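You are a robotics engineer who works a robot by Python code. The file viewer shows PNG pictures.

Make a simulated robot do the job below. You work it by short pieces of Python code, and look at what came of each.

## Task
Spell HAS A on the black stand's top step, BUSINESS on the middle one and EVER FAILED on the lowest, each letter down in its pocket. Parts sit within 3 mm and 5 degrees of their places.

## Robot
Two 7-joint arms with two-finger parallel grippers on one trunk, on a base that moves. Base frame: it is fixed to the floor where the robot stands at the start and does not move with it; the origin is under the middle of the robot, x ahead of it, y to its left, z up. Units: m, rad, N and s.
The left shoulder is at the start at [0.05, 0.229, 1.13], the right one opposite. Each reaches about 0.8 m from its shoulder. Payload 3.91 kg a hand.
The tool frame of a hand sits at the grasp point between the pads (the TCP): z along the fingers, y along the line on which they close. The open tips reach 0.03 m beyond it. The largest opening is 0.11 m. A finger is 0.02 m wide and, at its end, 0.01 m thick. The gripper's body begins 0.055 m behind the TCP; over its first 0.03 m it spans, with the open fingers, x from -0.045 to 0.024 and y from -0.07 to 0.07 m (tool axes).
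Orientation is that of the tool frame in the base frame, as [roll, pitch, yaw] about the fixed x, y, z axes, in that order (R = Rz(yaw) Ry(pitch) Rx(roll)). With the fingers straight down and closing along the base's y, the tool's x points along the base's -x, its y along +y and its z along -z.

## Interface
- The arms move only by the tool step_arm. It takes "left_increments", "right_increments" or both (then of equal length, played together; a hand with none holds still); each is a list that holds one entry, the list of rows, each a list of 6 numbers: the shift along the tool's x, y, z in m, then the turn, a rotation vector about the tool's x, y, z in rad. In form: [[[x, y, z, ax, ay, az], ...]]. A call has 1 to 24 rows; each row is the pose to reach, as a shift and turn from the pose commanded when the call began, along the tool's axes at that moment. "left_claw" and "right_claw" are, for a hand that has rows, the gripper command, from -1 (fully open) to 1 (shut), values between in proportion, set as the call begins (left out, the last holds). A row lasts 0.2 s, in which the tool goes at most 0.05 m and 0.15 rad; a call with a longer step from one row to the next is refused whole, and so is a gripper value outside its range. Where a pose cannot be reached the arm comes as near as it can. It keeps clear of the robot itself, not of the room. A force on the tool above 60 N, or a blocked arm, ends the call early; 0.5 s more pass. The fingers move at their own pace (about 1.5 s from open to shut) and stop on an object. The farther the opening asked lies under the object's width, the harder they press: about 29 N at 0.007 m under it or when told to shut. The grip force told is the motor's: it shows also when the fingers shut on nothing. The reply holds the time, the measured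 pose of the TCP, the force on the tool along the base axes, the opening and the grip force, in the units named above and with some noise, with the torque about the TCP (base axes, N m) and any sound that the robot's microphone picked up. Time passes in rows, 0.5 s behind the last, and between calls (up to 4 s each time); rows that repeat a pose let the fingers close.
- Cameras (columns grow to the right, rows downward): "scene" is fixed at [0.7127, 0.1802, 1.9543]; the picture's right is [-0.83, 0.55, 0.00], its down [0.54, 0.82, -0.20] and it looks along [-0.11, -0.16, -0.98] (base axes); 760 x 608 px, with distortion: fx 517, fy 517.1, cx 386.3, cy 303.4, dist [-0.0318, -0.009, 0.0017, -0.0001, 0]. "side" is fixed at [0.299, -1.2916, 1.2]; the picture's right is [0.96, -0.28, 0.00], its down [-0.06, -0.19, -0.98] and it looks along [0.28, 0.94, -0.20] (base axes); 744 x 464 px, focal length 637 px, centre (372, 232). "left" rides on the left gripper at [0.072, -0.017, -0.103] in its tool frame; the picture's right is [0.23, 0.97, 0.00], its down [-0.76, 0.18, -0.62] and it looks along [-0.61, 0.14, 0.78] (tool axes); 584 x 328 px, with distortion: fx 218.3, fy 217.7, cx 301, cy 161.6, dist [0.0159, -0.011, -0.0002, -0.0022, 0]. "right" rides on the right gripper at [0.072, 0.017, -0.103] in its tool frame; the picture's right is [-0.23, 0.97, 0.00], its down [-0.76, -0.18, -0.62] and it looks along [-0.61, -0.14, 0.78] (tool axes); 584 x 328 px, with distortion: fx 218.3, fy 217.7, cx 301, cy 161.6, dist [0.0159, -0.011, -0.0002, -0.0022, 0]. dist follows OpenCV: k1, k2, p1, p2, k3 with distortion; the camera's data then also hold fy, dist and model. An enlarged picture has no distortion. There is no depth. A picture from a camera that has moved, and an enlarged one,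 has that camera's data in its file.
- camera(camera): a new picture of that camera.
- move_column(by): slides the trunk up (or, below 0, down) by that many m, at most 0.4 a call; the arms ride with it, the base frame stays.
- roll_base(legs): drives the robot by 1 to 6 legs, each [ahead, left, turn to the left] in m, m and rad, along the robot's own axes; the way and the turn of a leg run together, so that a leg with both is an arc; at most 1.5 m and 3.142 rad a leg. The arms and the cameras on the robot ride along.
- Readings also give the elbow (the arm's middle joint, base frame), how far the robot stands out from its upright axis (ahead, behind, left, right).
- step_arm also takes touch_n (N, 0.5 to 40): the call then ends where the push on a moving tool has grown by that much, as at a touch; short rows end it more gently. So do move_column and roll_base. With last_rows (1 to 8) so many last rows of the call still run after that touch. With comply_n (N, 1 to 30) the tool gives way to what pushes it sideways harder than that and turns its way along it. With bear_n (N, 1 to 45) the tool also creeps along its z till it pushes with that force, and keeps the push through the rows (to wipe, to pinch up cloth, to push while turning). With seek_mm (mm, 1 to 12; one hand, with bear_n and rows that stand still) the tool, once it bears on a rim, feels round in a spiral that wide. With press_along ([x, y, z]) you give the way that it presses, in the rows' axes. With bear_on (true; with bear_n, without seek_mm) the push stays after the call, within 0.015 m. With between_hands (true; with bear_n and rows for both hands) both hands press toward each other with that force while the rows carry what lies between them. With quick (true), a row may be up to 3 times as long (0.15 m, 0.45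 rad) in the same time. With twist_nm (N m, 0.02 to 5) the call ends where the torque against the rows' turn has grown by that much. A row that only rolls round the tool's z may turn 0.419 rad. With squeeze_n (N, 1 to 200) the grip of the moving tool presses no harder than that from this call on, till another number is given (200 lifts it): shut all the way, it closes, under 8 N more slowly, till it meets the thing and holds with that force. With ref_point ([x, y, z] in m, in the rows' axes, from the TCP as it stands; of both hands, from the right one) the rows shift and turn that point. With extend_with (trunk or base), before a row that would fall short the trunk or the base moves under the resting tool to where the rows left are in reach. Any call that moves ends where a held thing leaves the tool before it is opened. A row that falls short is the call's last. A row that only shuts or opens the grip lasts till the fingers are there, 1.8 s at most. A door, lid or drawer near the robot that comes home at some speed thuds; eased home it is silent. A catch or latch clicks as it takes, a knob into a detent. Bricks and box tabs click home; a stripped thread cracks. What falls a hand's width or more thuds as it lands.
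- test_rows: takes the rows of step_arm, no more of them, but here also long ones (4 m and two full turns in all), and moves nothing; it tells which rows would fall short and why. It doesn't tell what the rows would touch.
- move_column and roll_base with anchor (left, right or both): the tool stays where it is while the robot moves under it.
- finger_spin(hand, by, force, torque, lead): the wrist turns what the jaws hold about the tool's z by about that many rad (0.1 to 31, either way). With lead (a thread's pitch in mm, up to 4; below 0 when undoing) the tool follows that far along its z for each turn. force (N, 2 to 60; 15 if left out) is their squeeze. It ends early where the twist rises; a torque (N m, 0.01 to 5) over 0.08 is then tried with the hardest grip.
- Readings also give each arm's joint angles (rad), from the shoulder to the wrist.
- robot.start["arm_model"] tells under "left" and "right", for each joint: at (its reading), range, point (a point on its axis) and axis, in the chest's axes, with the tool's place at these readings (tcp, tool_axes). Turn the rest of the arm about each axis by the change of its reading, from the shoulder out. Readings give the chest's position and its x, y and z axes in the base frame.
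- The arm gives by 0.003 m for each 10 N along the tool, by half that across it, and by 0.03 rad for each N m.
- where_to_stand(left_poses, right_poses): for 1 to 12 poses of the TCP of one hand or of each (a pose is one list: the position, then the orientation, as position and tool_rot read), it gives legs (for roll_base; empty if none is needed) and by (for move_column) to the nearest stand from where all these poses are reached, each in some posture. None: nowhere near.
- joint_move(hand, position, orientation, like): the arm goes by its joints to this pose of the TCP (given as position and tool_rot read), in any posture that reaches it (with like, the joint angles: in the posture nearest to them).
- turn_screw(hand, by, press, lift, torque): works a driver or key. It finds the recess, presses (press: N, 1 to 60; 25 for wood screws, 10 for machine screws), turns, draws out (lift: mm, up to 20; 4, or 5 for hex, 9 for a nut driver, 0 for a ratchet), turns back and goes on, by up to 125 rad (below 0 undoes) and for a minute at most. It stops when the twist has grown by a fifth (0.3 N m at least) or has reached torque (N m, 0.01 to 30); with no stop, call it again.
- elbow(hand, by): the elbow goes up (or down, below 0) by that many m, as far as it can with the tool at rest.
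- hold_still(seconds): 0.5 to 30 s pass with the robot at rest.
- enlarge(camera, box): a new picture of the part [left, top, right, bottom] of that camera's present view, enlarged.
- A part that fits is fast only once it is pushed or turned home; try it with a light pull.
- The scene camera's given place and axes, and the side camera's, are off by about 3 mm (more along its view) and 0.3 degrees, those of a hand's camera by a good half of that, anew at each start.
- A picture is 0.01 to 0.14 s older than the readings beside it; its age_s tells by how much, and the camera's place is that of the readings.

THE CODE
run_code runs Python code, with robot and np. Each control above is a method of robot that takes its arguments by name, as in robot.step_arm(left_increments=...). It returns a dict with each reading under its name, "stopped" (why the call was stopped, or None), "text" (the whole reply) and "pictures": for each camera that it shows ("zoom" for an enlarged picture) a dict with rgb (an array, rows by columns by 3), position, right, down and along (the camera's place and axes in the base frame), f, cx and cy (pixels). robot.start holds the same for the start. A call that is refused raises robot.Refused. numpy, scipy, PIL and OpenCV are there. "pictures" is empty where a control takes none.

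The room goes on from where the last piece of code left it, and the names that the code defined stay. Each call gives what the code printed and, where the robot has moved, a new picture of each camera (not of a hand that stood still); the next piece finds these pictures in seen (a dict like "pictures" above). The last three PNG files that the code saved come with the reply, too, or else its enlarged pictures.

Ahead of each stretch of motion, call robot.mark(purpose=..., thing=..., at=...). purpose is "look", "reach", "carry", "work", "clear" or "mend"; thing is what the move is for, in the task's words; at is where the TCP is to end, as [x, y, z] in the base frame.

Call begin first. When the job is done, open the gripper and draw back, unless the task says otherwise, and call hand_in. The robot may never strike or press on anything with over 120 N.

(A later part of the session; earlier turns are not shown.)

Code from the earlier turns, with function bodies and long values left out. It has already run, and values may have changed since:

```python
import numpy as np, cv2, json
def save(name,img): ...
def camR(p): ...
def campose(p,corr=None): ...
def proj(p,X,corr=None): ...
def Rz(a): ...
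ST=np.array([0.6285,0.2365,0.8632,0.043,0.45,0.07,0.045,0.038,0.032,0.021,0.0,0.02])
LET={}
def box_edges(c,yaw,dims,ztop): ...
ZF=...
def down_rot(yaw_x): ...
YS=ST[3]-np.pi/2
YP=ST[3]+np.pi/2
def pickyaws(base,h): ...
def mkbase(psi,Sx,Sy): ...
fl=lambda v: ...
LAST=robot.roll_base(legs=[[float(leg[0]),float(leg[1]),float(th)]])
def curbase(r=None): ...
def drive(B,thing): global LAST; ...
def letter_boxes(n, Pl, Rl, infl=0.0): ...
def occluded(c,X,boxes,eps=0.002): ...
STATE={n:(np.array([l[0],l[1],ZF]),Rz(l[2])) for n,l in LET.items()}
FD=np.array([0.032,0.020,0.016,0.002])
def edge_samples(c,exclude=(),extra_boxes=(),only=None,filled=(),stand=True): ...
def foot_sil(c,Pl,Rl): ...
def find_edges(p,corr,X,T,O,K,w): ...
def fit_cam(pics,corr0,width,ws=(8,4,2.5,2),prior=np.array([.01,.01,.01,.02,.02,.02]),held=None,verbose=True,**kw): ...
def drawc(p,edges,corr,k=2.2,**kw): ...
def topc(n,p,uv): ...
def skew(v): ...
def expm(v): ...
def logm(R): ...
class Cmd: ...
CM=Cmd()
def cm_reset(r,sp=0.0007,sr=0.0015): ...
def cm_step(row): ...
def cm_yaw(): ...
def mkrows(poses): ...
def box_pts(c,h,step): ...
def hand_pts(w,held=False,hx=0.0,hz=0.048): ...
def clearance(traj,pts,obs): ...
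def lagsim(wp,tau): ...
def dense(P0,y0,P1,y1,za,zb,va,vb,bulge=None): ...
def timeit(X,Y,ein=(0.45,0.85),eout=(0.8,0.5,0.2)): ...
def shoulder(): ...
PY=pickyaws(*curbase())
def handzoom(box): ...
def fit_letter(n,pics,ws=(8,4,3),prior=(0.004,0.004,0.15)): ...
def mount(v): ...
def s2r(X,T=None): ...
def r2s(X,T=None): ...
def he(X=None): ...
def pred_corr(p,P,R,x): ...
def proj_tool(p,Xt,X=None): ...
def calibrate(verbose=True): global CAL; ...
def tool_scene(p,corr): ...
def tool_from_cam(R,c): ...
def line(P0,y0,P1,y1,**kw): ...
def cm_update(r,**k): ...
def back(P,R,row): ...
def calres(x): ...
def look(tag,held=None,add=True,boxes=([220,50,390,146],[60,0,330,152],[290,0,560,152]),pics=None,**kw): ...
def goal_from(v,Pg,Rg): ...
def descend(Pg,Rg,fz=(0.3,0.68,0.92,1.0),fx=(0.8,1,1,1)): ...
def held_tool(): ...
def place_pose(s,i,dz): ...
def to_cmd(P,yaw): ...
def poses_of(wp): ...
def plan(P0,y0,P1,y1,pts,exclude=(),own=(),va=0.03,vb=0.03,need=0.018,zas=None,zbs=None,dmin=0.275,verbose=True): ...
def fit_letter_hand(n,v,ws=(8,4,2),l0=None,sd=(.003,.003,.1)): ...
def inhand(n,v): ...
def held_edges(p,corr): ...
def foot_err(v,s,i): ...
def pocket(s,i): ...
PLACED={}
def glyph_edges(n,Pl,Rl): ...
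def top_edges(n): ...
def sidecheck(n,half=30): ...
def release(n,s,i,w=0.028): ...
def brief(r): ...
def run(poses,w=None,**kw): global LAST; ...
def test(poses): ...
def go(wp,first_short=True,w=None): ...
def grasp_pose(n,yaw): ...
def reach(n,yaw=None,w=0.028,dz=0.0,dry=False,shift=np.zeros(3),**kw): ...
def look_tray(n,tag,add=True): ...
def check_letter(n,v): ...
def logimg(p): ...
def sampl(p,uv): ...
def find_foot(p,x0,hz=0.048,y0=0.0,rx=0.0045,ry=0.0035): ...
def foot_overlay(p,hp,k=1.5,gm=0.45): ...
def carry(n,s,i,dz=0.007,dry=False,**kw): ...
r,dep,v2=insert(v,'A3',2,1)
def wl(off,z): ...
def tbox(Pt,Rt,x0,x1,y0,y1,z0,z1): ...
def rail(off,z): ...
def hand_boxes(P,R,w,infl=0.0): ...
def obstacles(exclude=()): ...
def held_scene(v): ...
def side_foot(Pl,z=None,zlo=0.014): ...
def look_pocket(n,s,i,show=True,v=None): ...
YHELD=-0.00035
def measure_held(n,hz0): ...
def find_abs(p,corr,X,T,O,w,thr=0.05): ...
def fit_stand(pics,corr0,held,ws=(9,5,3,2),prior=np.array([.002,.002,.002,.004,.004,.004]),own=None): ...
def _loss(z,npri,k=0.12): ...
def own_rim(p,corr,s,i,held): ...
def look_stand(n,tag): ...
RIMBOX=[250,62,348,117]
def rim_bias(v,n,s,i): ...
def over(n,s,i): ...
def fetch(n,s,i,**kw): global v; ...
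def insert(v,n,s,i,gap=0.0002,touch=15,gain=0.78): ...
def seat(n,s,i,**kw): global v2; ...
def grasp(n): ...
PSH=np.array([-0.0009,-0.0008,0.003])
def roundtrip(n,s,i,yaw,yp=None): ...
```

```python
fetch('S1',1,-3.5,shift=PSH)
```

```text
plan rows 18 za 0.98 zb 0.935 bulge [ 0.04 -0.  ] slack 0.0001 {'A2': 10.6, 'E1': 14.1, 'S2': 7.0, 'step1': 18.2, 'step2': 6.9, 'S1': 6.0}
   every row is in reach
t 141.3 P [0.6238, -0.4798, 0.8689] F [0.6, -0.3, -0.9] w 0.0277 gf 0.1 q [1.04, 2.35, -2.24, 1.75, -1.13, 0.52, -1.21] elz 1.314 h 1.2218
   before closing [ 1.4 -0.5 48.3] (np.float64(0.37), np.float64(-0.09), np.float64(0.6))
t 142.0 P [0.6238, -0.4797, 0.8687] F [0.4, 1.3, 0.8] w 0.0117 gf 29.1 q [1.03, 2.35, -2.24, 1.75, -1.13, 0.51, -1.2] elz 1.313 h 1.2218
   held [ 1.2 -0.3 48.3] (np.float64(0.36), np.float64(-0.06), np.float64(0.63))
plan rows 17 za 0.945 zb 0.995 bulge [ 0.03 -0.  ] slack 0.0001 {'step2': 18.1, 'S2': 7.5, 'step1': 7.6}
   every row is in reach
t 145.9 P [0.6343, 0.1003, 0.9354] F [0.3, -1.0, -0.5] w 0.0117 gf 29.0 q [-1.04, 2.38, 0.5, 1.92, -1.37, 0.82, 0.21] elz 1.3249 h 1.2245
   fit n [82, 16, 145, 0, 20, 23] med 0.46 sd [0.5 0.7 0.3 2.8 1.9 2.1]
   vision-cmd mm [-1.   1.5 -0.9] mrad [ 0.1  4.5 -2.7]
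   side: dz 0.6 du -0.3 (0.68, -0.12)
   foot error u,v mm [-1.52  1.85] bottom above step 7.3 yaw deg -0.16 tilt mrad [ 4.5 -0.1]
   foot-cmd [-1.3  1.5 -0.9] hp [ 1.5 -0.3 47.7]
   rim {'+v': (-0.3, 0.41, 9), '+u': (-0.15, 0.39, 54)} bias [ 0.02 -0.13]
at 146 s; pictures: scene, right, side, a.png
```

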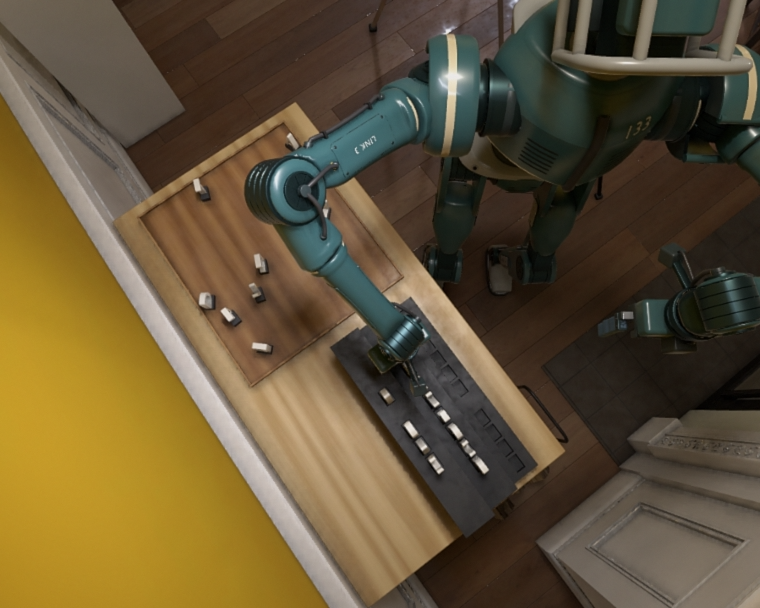

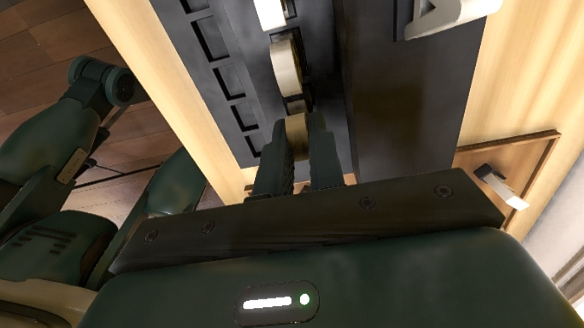

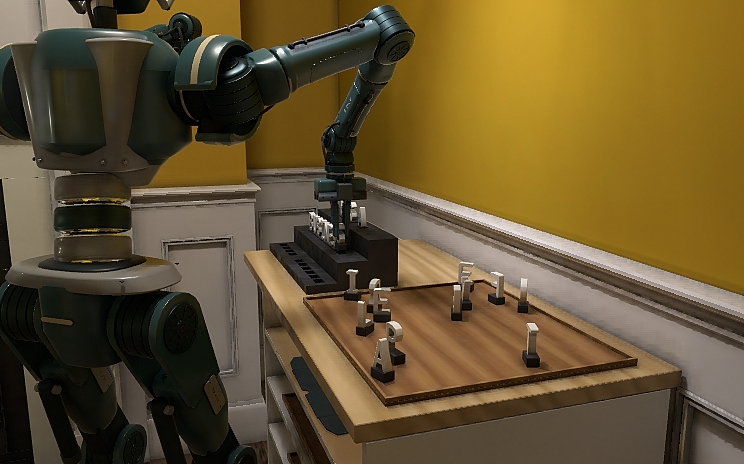

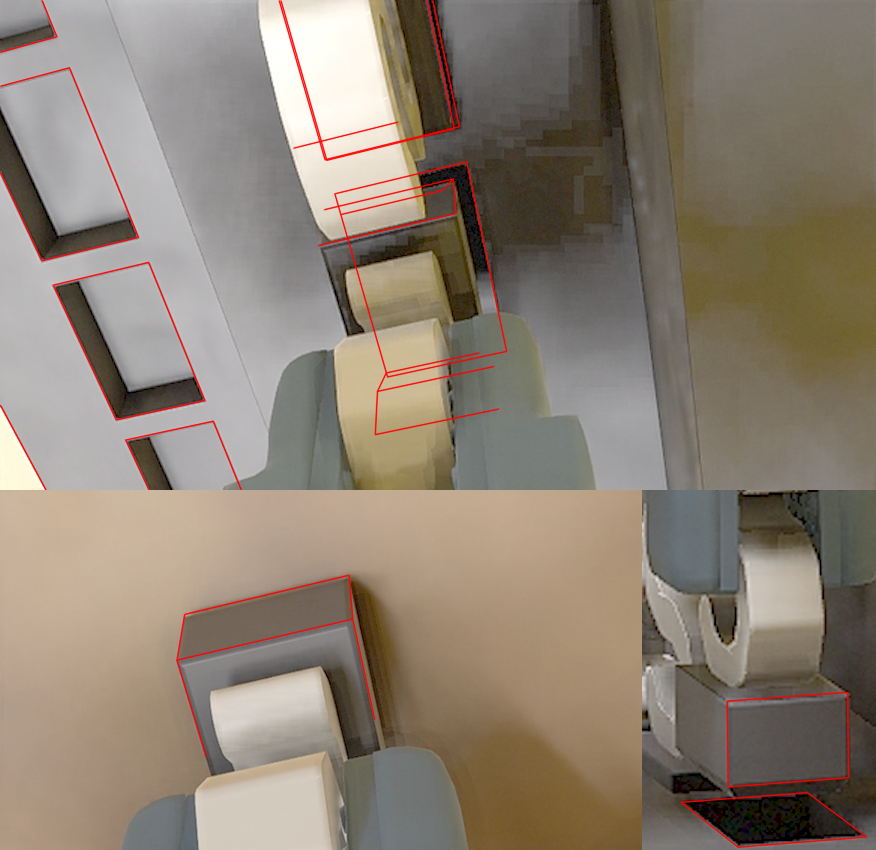

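```python
t=test([(CM.P+[0.0015,-0.0018,-0.003],CM.R),(CM.P+[0.0015,-0.0018,-0.022],CM.R),(CM.P+[0.0015,-0.0018,0.05],CM.R)]); print(t)
if t.startswith('every'): seat('S1',1,-3.5,gap=0.0006)
```

```text
every row is in reach
   foot error u,v mm [-1.52  1.85] bottom above step 7.3 yaw deg -0.16 tilt mrad [ 4.5 -0.1]
t 147.2 P [0.6349, 0.0973, 0.9162] F [-0.1, -0.6, 6.8] w 0.0117 gf 28.6 q [-1.09, 2.4, 0.48, 1.89, -1.4, 0.78, 0.23] elz 1.3168 h 1.2247
   fit n [57, 13, 139, 0, 13, 19] med 0.53 sd [0.4 0.6 0.3 2.7 1.7 2.1]
   vision-cmd mm [-0.3  1.3  1. ] mrad [ 0.5  3.7 -2.1]
   foot error u,v mm [0.42 0.05] bottom above step -12.0 yaw deg -0.12 tilt mrad [ 3.7 -0.6]
t 148.2 P [0.6349, 0.0973, 0.9162] F [-0.2, -0.4, -1.2] w 0.0279 gf 0.0 q [-1.08, 2.4, 0.48, 1.89, -1.4, 0.78, 0.23] elz 1.3168 h 1.2245
at 148 s; pictures: scene, right, side, b.png
```

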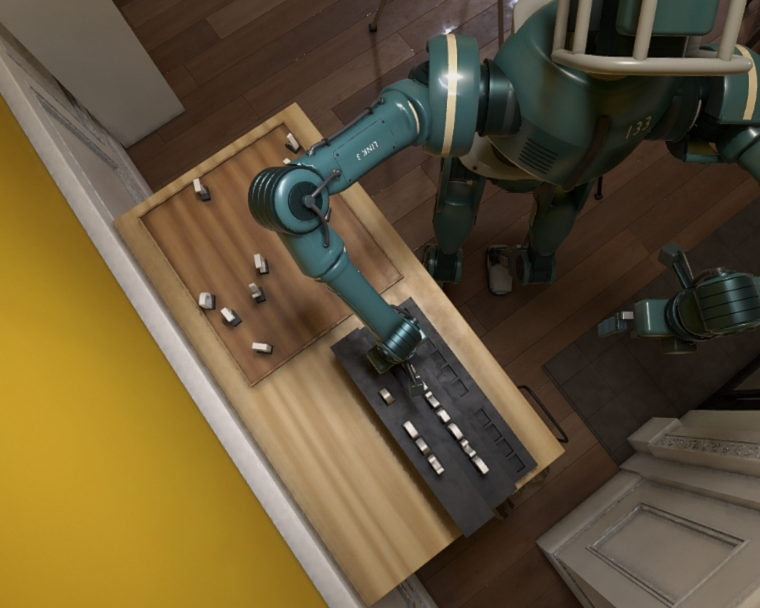

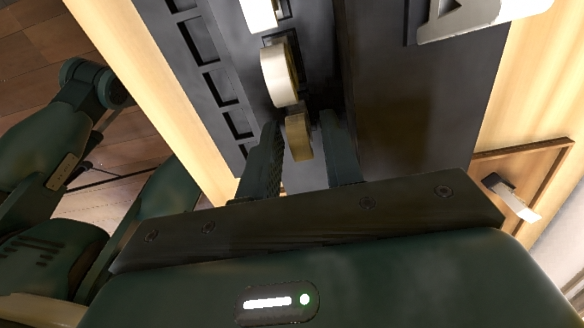

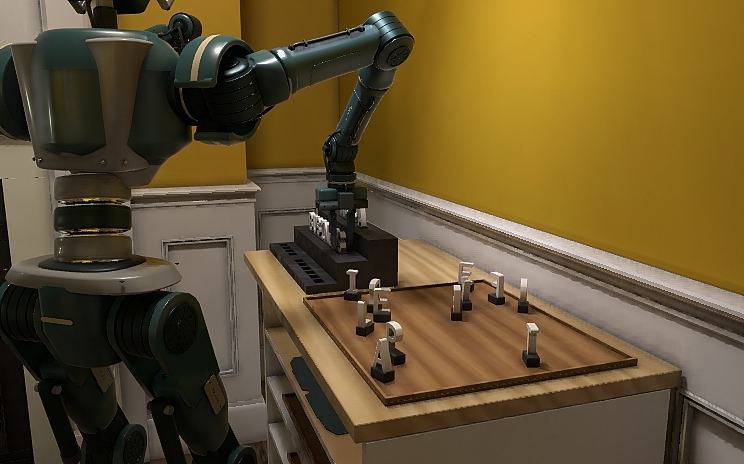

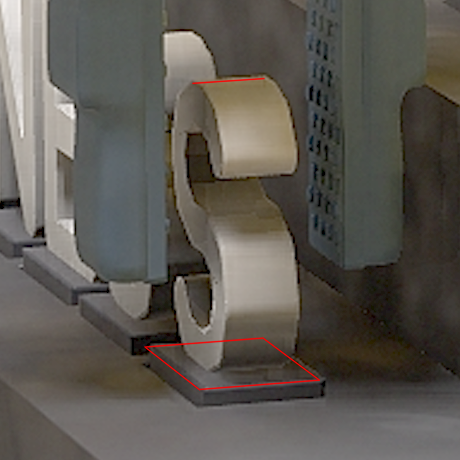

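```python
B2=mkbase(40,0.355,-0.108); cb,ch=curbase(); print(B2,cb,ch)
def to_now(P,yaw,B=B2):
    dth=cb[2]-B[2]; return Rz(dth)@(P-[B[0],B[1],0])+[cb[0],cb[1],0],yaw+dth
PY2=pickyaws(B2,1.22); print({n:(round(np.degrees(v[0]-YP)),round(float(v[1]),2)) for n,v in PY2.items() if n not in PLACED})
def tripW(n,s,i,yaw=None,yp=None,frm=True):
    yaw=PY2[n][0] if yaw is None else yaw; yp=YP if yp is None else yp
    L=np.array([*LET[n][:2],0.87]); K=pocket(s,i)+[0,0,0.051]; mid=np.array([max(0.64,(L[0]+K[0])/2),(L[1]+K[1])/2,0.99])
    W=[(mid,(yp+yaw)/2)] if frm else []
    return W+[(L+[0,0,0.10],yaw),(L,yaw),(L+[0,0,.09],yaw),(mid,(yaw+yp)/2),(K+[0,0,.08],yp),(K,yp),(K+[0,0,.08],yp)]
for n in ('E2','E4','E3'):
    wp=[(CM.P+[0,0,0.09],cm_yaw())]+[to_now(P,y) for P,y in tripW(n,0,5,frm=False)]
    print(n,test(poses_of(wp)).split('; with ext')[0])
```

```text
(np.float64(0.1694994152258336), np.float64(0.035284796989919), np.float64(0.6981317007977318)) (0.1662, -0.0846, np.float64(0.9644041628868638)) 1.2245
{'A1': (18, -2.06), 'L': (-227, 2.91), 'E2': (68, -2.03), 'R': (-41, 0.09), 'I1': (52, -1.17), 'E3': (-205, 2.47), 'D': (-34, -0.96), 'F': (-176, 1.83), 'V': (-16, -0.78), 'E4': (47, -1.77)}
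E2 every row is in reach
E4 right hand would fall short: row 3, 6, 7, 8 (row 3: joint 1 at its end (1 is at the shoulder); short by 0.032 m and 0.0 rad; another posture of the arm reaches the last pose
E3 right hand would fall short: row 2, 3, 4, 5, 6, 7, 8 (row 2: joint 7 at its end (1 is at the shoulder); short by 0.066 m and 0.576 rad; another posture of the arm reaches the last pose
at 148 s; pictures: scene, side
```

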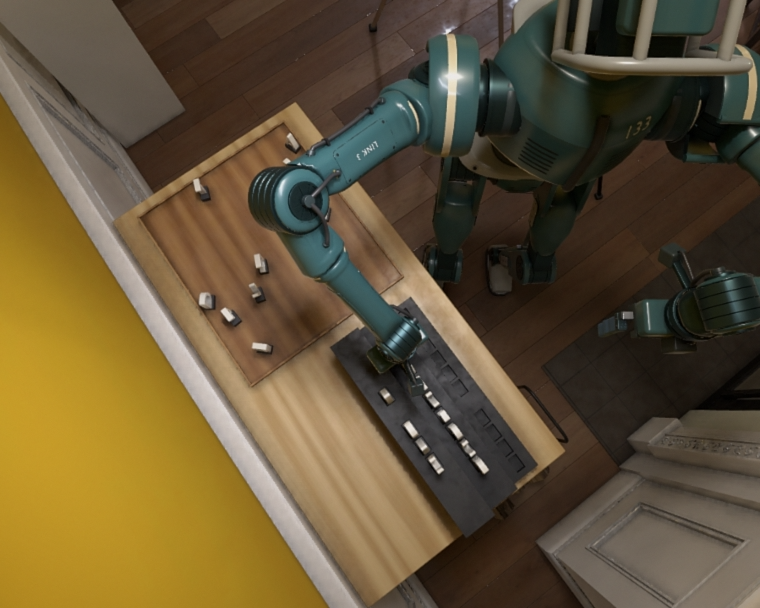

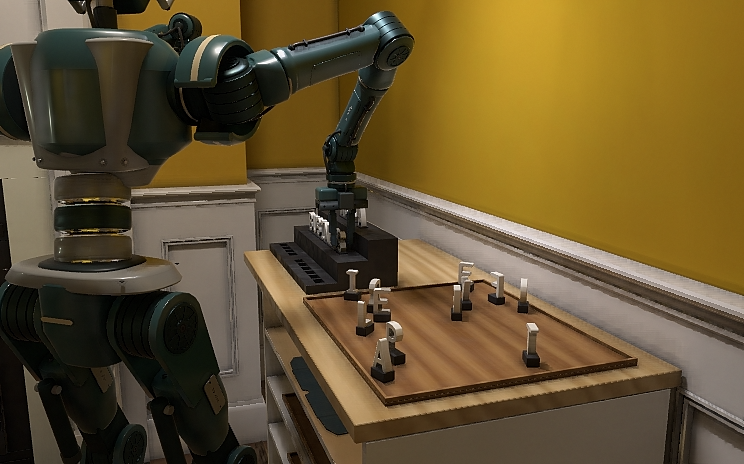

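```python
Pg,yg=to_cmd(*grasp_pose('E2',PY2['E2'][0])); Ppre,ypre=to_now(Pg+[0,0,0.085],yg); print(Ppre,ypre)
wp,ok=plan(CM.P,cm_yaw(),Ppre,ypre,hand_pts(0.028),va=0.03,vb=0.0,zbs=[Ppre[2]])
f=np.arange(1,len(wp)+1)/len(wp); f=3*f*f-2*f**3; lrows=[[float(0.11*x),float(0.10*x),0.,0.,0.,0.] for x in f]
t=robot.test_rows(right_increments=[mkrows(poses_of(wp))],left_increments=[lrows])['text']; print(t)
t2=test(poses_of(wp+[to_now(P,y) for P,y in tripW('E2',0,5,frm=False)[1:]])); print(t2)
if ok>=0 and t.startswith('every') and t2.startswith('every'):
    robot.mark(purpose='reach',thing='letter E',at=fl(Pg))
    r=run(poses_of(wp),left_increments=[lrows]); print(r['left_position'],r['left_elbow'])
    if not r['bad']:
        cb0,ch0=curbase(); drive(B2,'letter E'); cb1,ch1=curbase()
        dth=cb1[2]-cb0[2]; CM.P=Rz(dth)@(CM.P-[cb0[0],cb0[1],0])+[cb1[0],cb1[1],0]; CM.R=Rz(dth)@CM.R; CM.yaw+=dth
        print('reading-cmd',np.round(cm_update(LAST)*1e3,1),LAST['left_position'],LAST['stopped'])
```

```text
[ 0.6804 -0.2011  0.9527] 3.071786135344909
plan rows 14 za 0.981 zb 0.953 bulge [0. 0.] slack 0.0019 {'S1': 6.1, 'S2': 17.1, 'step1': 19.8, 'step2': 6.2}
every row is in reach
right hand would fall short: row 18, 19, 20 (row 18: joint 1, 2 at its end (1 is at the shoulder); short by 0.25 m and 0.436 rad; another posture of the arm reaches the last pose; with extend_with the robot looks for a place from which the rows are in reach)
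at 148 s; pictures: scene, side
```

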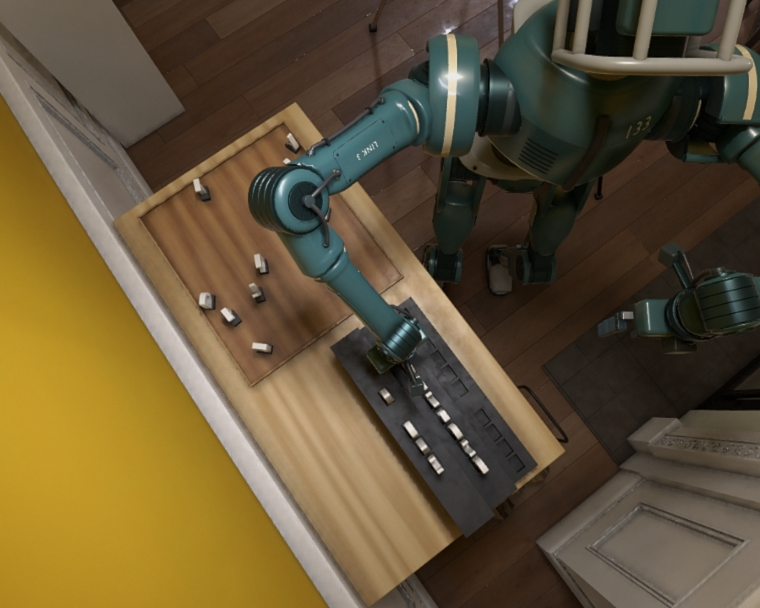

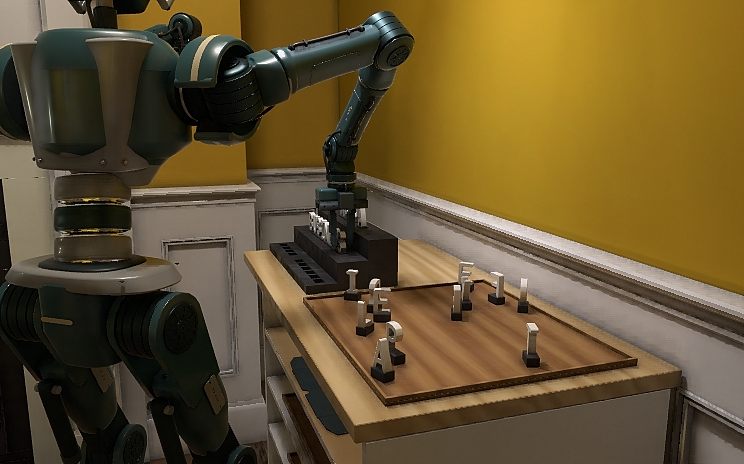

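```python
robot.mark(purpose='reach',thing='letter E',at=fl(Pg))
r=run(poses_of(wp),left_increments=[lrows]); print(r['left_position'],r['left_elbow'])
if not r['bad']:
    cb0,ch0=curbase(); drive(B2,'letter E'); cb1,ch1=curbase()
    dth=cb1[2]-cb0[2]; CM.P=Rz(dth)@(CM.P-[cb0[0],cb0[1],0])+[cb1[0],cb1[1],0]; CM.R=Rz(dth)@CM.R; CM.yaw+=dth
    print('reading-cmd',np.round(cm_update(LAST)*1e3,1),LAST['left_position'],LAST['stopped'])
    print(test(poses_of(tripW('E2',0,5,frm=False)[1:])))
```

```text
t 151.5 P [0.6803, -0.2002, 0.9506] F [-0.2, -0.8, 0.4] w 0.0279 gf 0.0 q [0.23, 2.19, -1.09, 2.21, -1.4, 0.62, -1.98] elz 1.3835 h 1.2206
   >> ["left joints allow a turn about the tool's z of: [1.222, -5.236]"]
[0.1767, 0.2674, 1.1864] [-0.0955, 0.3707, 1.2976]
t 153.2 P [0.637, -0.2097, 0.9511] F [-0.2, -0.1, -0.1] w 0.0279 gf 0.1 q [0.22, 2.19, -1.08, 2.21, -1.4, 0.62, -1.98] elz 1.385 h 1.2214
(0.1693, 0.0338, np.float64(0.704558828860835)) shoulder [ 0.3557 -0.1083  1.2214]
reading-cmd [ 0.   0.8 -1.6 -4.2  3.3  3.1] [0.2684, 0.3722, 1.1866] None
every row is in reach
at 153 s; pictures: scene, right, left, side
```

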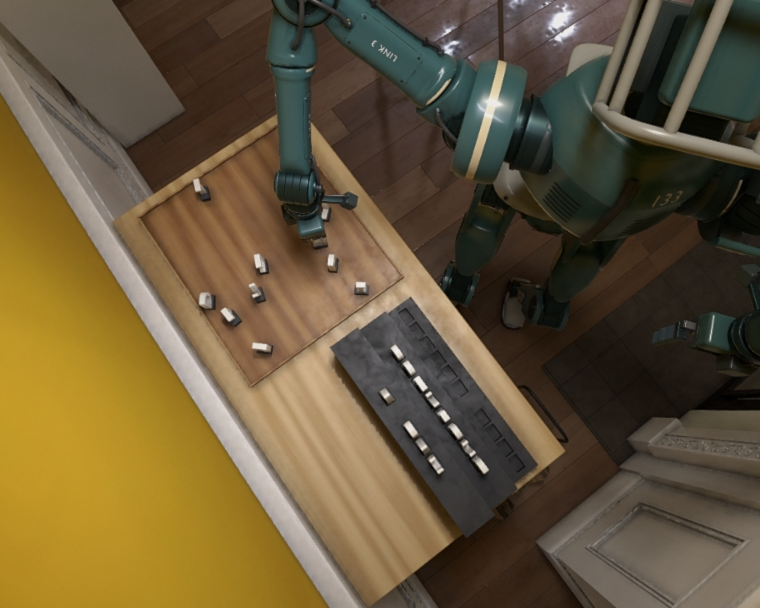

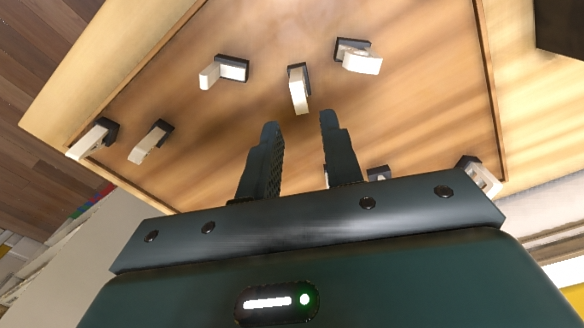

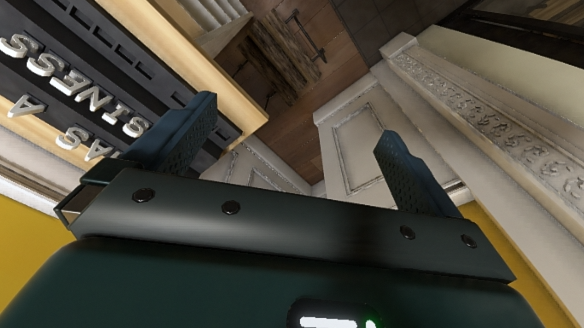

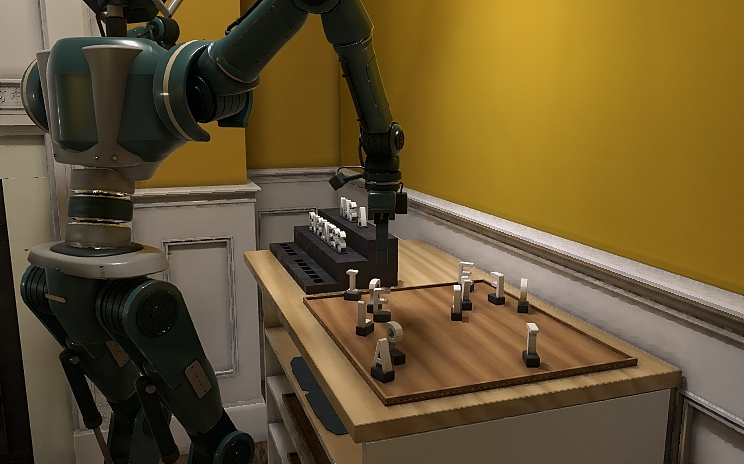

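```python
robot.mark(purpose='reach',thing='letter E',at=fl(Pg))
LAST=robot.elbow(hand='right',by=-0.13); brief(LAST); print(np.round(cm_update(LAST)*1e3,1))
v=look('E2 hover',add=False,only=[m for m in LET if m not in PLACED],stand=False,boxes=([220,40,390,136],[60,20,330,172],[290,20,560,172]),ws=(6,3,2))
save('a.png',drawc(v['pics'][0],[e for m in LET if m not in PLACED for e in box_edges(LET[m],LET[m][2],FD[:3],ZF)],v['corr']))
print(fit_letter_hand('E2',v),LET['E2'])
```

```text
t 155.1 P [0.6369, -0.2098, 0.9509] F [0.3, 0.9, -0.3] w 0.0279 gf 0.0 q [1.31, 2.07, -1.73, 2.21, -1.7, 1.19, -1.96] elz 1.2566 h 1.2245
[-0.1  0.7 -1.8 -4.2  3.3  3.1]
fit n [78, 169, 67] rms 0.38 corr [ 0.0013 -0.0002 -0.0051 -0.0052  0.0017 -0.0017] sd [0.461  0.8345 0.4469 3.6405 1.491  1.051 ]
   vision-cmd mm [-2.1  1.1 -2.4] mrad [-3.6  4.5  4.7]
(array([ 0.6359, -0.2114, -0.3633]), 76, 77, np.float64(0.17487081893544892)) [ 0.6358 -0.2112 -0.3366]
at 155 s; pictures: scene, side, a.png
```

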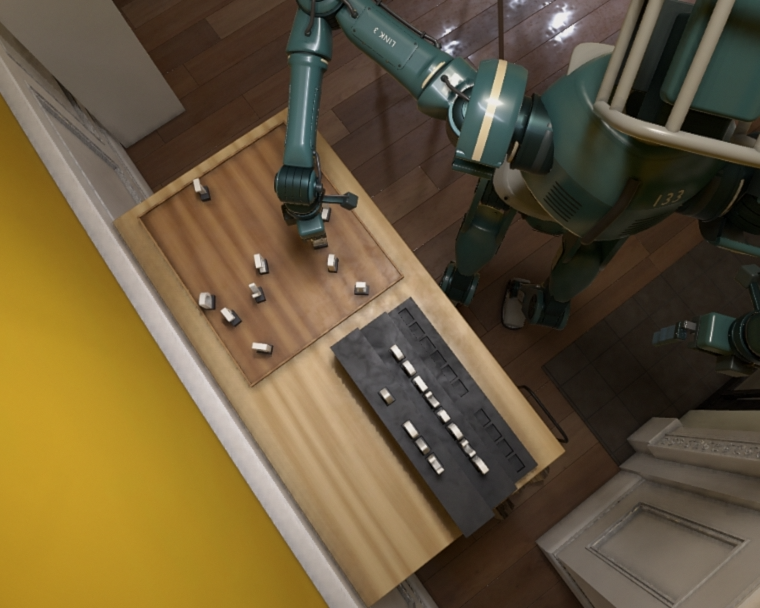

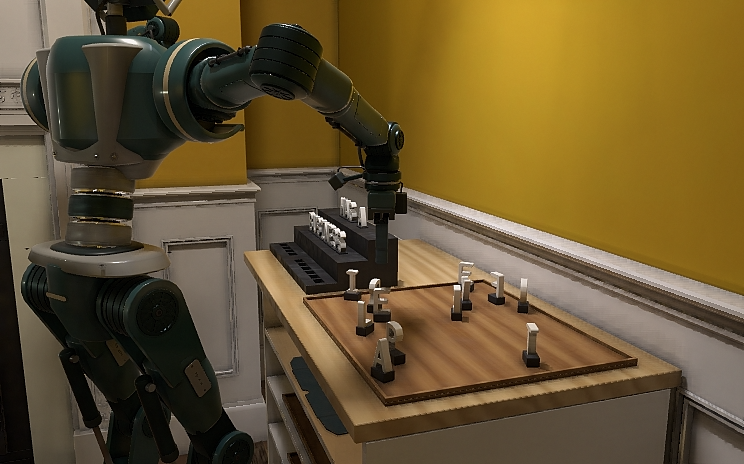

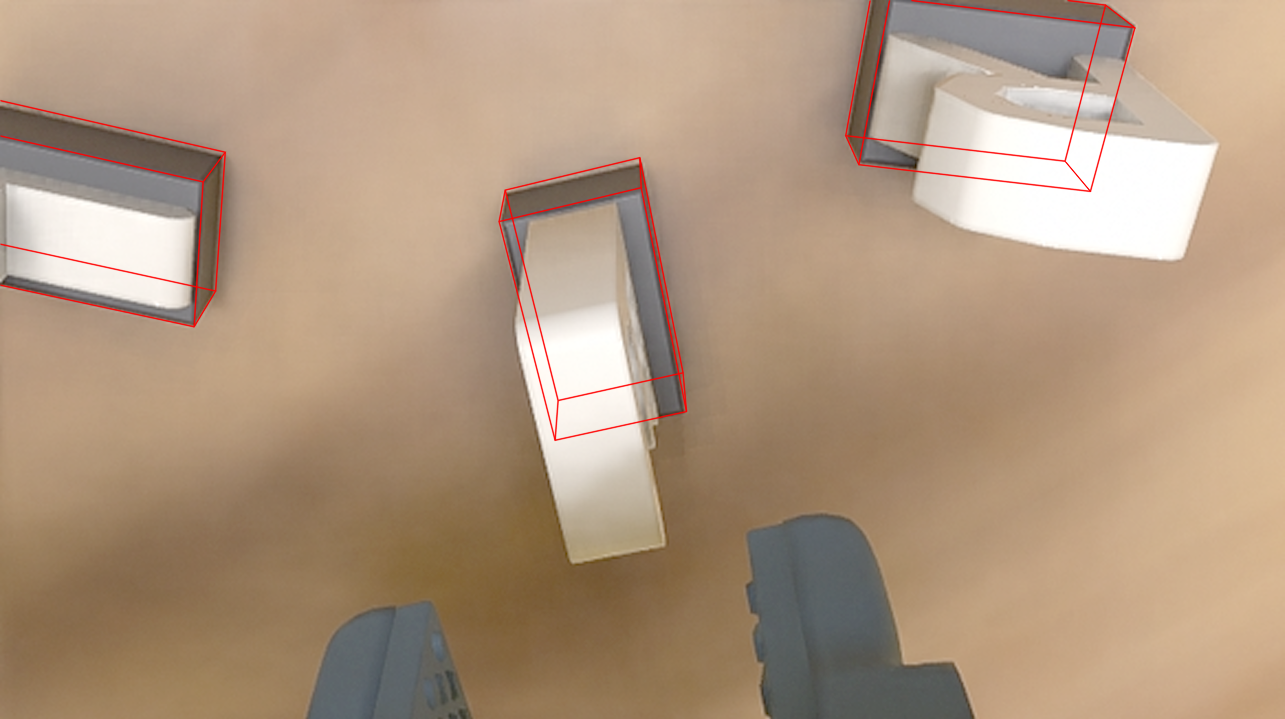

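```python
PY=PY2
LET['E2'][2]=-0.35; STATE['E2']=(STATE['E2'][0],Rz(-0.35))
P_,y_=grasp_pose('E2',PY['E2'][0]); Pg,Rg=goal_from(v,P_,down_rot(y_)); Pg[2]=s2r(P_)[2]+PSH[2]
robot.mark(purpose='reach',thing='letter E',at=fl(Pg))
r=run(descend(Pg,Rg,fz=(0.25,0.62,0.87,0.97,1.0),fx=(0.7,1,1,1,1)))
if not r['bad'] and grasp('E2'):
    r=carry('E2',0,5,dz=0.008)
    if r and not r['bad']: v=over('E2',0,5)
```

```text
t 156.5 P [0.6349, -0.2125, 0.8687] F [0.0, 0.2, -0.5] w 0.0279 gf 0.0 q [1.3, 1.93, -1.99, 2.08, -1.85, 0.94, -1.86] elz 1.2388 h 1.2249
   before closing [-0.3  0.2 48.3] (np.float64(0.48), np.float64(0.01), np.float64(0.62))
t 157.3 P [0.6348, -0.2126, 0.8688] F [-0.1, 0.2, 0.0] w 0.0116 gf 29.4 q [1.3, 1.93, -1.99, 2.08, -1.85, 0.94, -1.86] elz 1.2388 h 1.2249
   held [ 0.2  0.  48.3] (np.float64(0.52), np.float64(-0.29), np.float64(0.65))
plan rows 20 za 1.006 zb 0.997 bulge [0.02 0.  ] slack 0.0024 {'step1': 18.6, 'step0': 8.5}
   every row is in reach
t 161.8 P [0.5492, 0.4276, 0.8903] F [0.0, 0.1, -0.2] w 0.0116 gf 28.5 q [1.29, -0.15, -1.56, 0.7, -1.78, 1.4, -0.04] elz 1.1394 h 1.2203
   fit n [14, 10, 11, 0, 3, 18] med 0.22 sd [0.6 0.7 0.4 3.7 3.2 3.4]
   vision-cmd mm [-1.2 -0.  -1.9] mrad [-0.1  1.2  0.2]
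   side: dz 0.3 du -0.3 (0.53, 0.08)
   foot error u,v mm [-1.13 -0.34] bottom above step 6.9 yaw deg 0.01 tilt mrad [1.2 0.1]
   foot-cmd [-1.3 -0.  -1.9] hp [ 0.3 -0.3 48. ]
   rim {'+v': (0.1, 0.42, 48), '+u': (-0.2, 0.38, 56), '-u': (-0.1, 0.5, 4)} bias [-0.03  0.27]
at 162 s; pictures: scene, right, side, a.png
```

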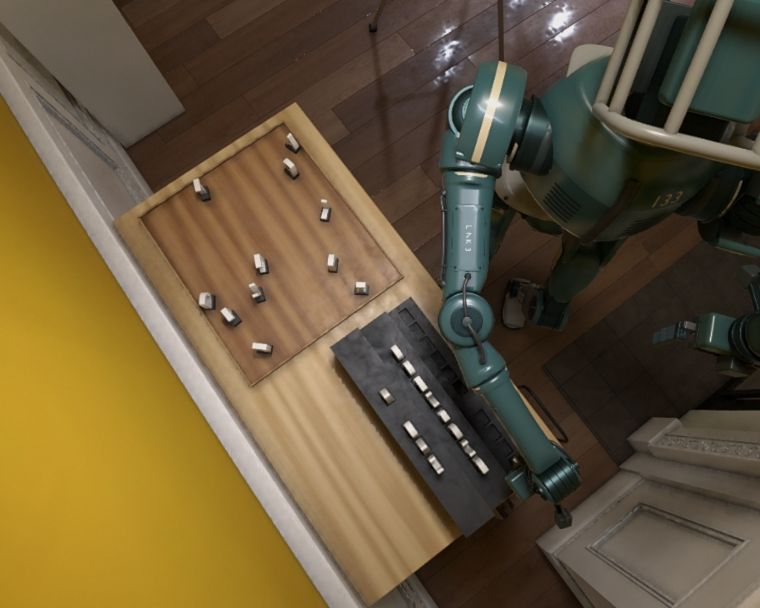

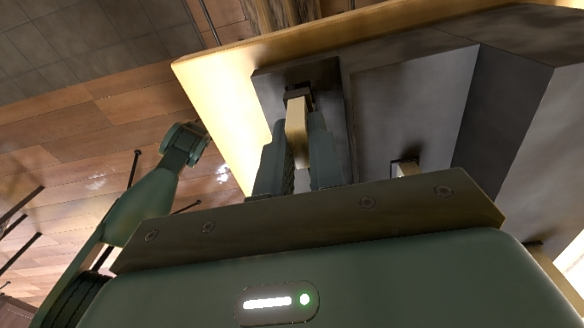

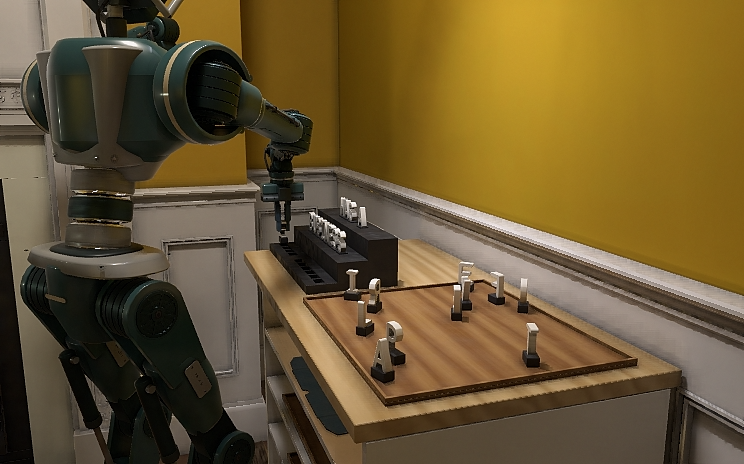

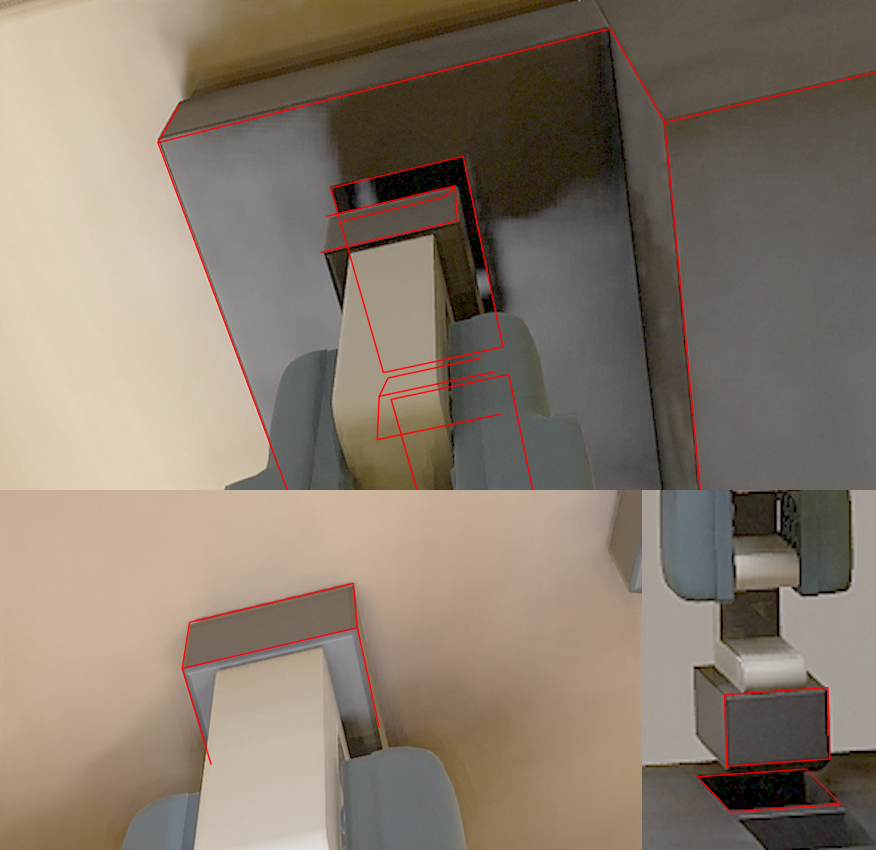

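```python
def own_rim(p,corr,s,i,held,rng=0.0016):
    R,c=campose(p,corr); Pt,Rt=tool_from_cam(R,c); Rs=Rz(ST[3]); K=pocket(s,i); out={}
    bx=hand_boxes(Pt,Rt,LAST['right_width'],0.001)+letter_boxes(held[0],Pt+Rt@held[1],Rz(YS),0.0005)+sum([letter_boxes(m,*STATE[m],0.0008) for m in PLACED],[])
    for nm,n,t,h,ext,rg in (('+v',Rs[:,1],Rs[:,0],ST[8]/2,0.0095,rng),('+u',Rs[:,0],Rs[:,1],ST[9]/2,0.0155,0.0012),('-u',-Rs[:,0],Rs[:,1],ST[9]/2,0.0155,0.0012)):
        ds=np.arange(-rg,rg+1e-6,0.00005)
        X=K+n*h+np.arange(-ext,ext,0.0004)[:,None]*t; X=X[~occluded(c,X-n*0.0005,bx)&~occluded(c,X+n*0.0005,bx)]
        if len(X)<4: continue
        S=X[None]+ds[:,None,None]*n; f=lambda Y:sampl(p,proj(p,Y.reshape(-1,3),corr).reshape(len(ds),-1,2)).mean(-1)
        e=np.clip(f(S+n*0.00015)-f(S-n*0.00015),-.1,.5).mean(1); k=e.argmax()
        if 0<k<len(ds)-1: out[nm]=(round(float(ds[k]*1e3),2),round(float(e[k]),2),len(X))
    return out
def over(n,s,i):
    v=look_stand(n,'over'); pr=handzoom(RIMBOX); Rs=Rz(ST[3])
    for it in range(2):
        o=own_rim(pr,v['corr'],s,i,(n,*held_tool()),rng=0.003 if it==0 else 0.001); ok=lambda k:k in o and o[k][1]>0.15 and o[k][2]>=5
        us=[sg*(o[k][0]+0.17) for k,sg in(('+u',1),('-u',-1)) if ok(k)]
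        b=np.array([np.mean(us) if us else 0,o['+v'][0]+(0.3 if o['+v'][2]<30 else 0.17) if ok('+v') else 0,0])*1e-3
        print('   rim',o); v['corr']=v['corr']-np.r_[camR(pr)@Rs@b,0,0,0]
    v['tool']=tool_scene(pr,v['corr']); v['rim_ok']=ok('+v')
    return look_pocket(n,s,i,v=v)
def seat(n,s,i,gap=0.0011,**kw):
    global v2
    r,dep,v2=insert(v,n,s,i,gap=gap,**kw)
    if r['bad'] or dep<0.0100: print('!! not seated',dep); return False
    release(n,s,i); save('b.png',sidecheck(n)); return True
if seat('E2',0,5): fetch('V',0,4,shift=PSH)
```

```text
foot error u,v mm [-1.13 -0.34] bottom above step 6.9 yaw deg 0.01 tilt mrad [1.2 0.1]
t 163.1 P [0.5499, 0.428, 0.8716] F [1.6, -2.2, 5.5] w 0.0116 gf 29.2 q [1.26, -0.2, -1.58, 0.61, -1.79, 1.36, -0.08] elz 1.1305 h 1.2212
   fit n [8, 7, 6, 0, 0, 7] med 0.21 sd [0.7 1.6 1.3 3.9 3.7 3.8]
   vision-cmd mm [-1.6  0.2  0. ] mrad [-0.2  0.9 -0.3]
   foot error u,v mm [-0.58  0.27] bottom above step -12.2 yaw deg -0.01 tilt mrad [0.9 0.2]
t 164.1 P [0.5497, 0.428, 0.8716] F [0.4, 0.4, 0.2] w 0.0277 gf 0.0 q [1.26, -0.19, -1.58, 0.62, -1.79, 1.36, -0.07] elz 1.1305 h 1.2211
plan rows 21 za 1.013 zb 1.011 bulge [0. 0.] slack 0.0011 {'E2': 6.5, 'step1': 6.8, 'V': 5.9}
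   every row is in reach
t 168.8 P [0.8119, -0.1883, 0.8695] F [0.6, 0.1, -0.4] w 0.0277 gf 0.0 q [1.03, 1.5, -1.53, 1.4, -1.52, 1.08, -0.76] elz 1.2009 h 1.2211
   before closing [ 1.6  3.6 48.3] (np.float64(0.32), np.float64(0.3), np.float64(0.63))
!! foot not found
at 169 s; pictures: scene, right, side, b.png, a.png
```

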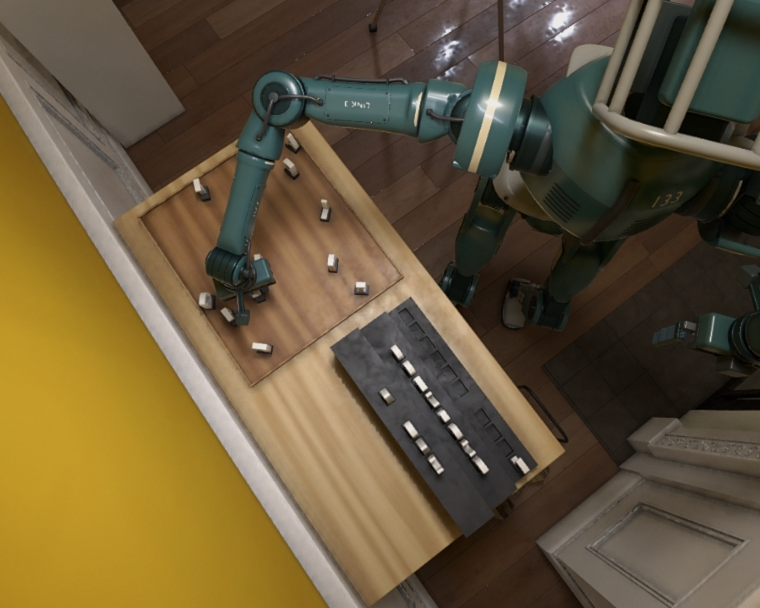

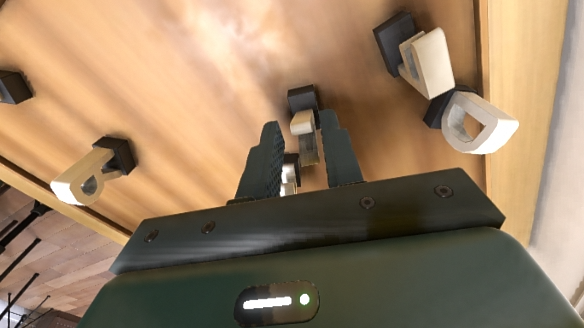

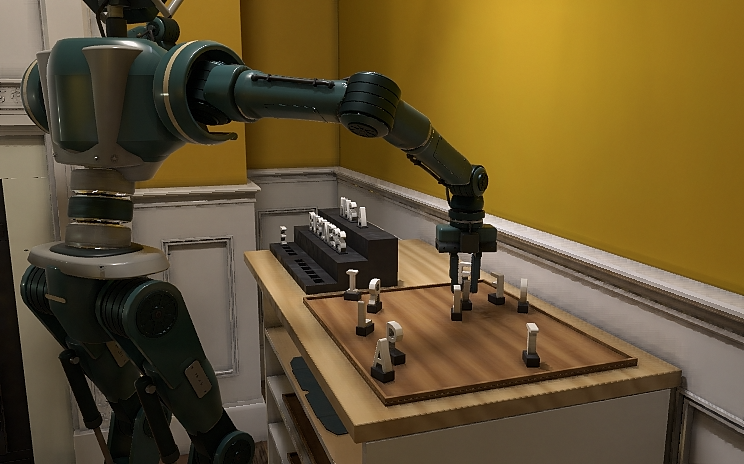

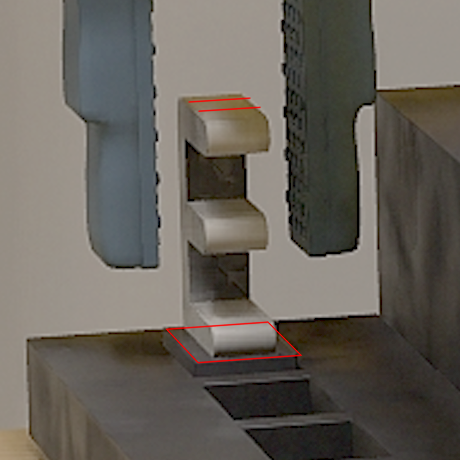

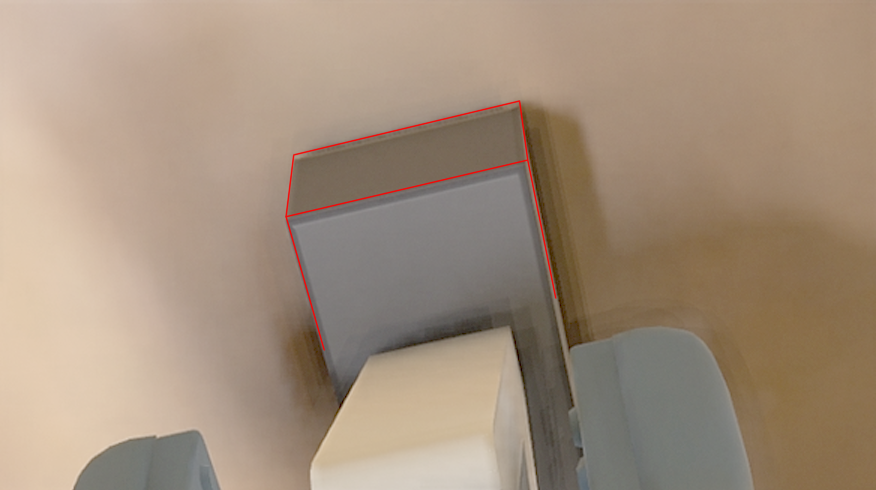

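```python
PSH=np.array([0.002,-0.0005,0.003])
e=np.array([0.0012,0.0036-YHELD,0]); robot.mark(purpose='reach',thing='letter V',at=fl(CM.P+CM.R@e))
r=run([(CM.P+CM.R@e,CM.R)]*3,w=0.0)
if measure_held('V',float(r2s(CM.P)[2]-ZF-0.0027)) and 0.009<r['right_width']<0.0135:
    r=carry('V',0,4,dz=0.008)
    if r and not r['bad']: v=over('V',0,4)
```

```text
t 169.5 P [0.8156, -0.1872, 0.8693] F [-0.3, -0.2, -0.4] w 0.0115 gf 28.8 q [1.04, 1.49, -1.52, 1.37, -1.51, 1.09, -0.77] elz 1.1982 h 1.2211
   held [ 1.4 -0.3 48.3] (np.float64(0.39), np.float64(0.25), np.float64(0.66))
!! foot not found
at 170 s; pictures: scene, right, side, a.png
```

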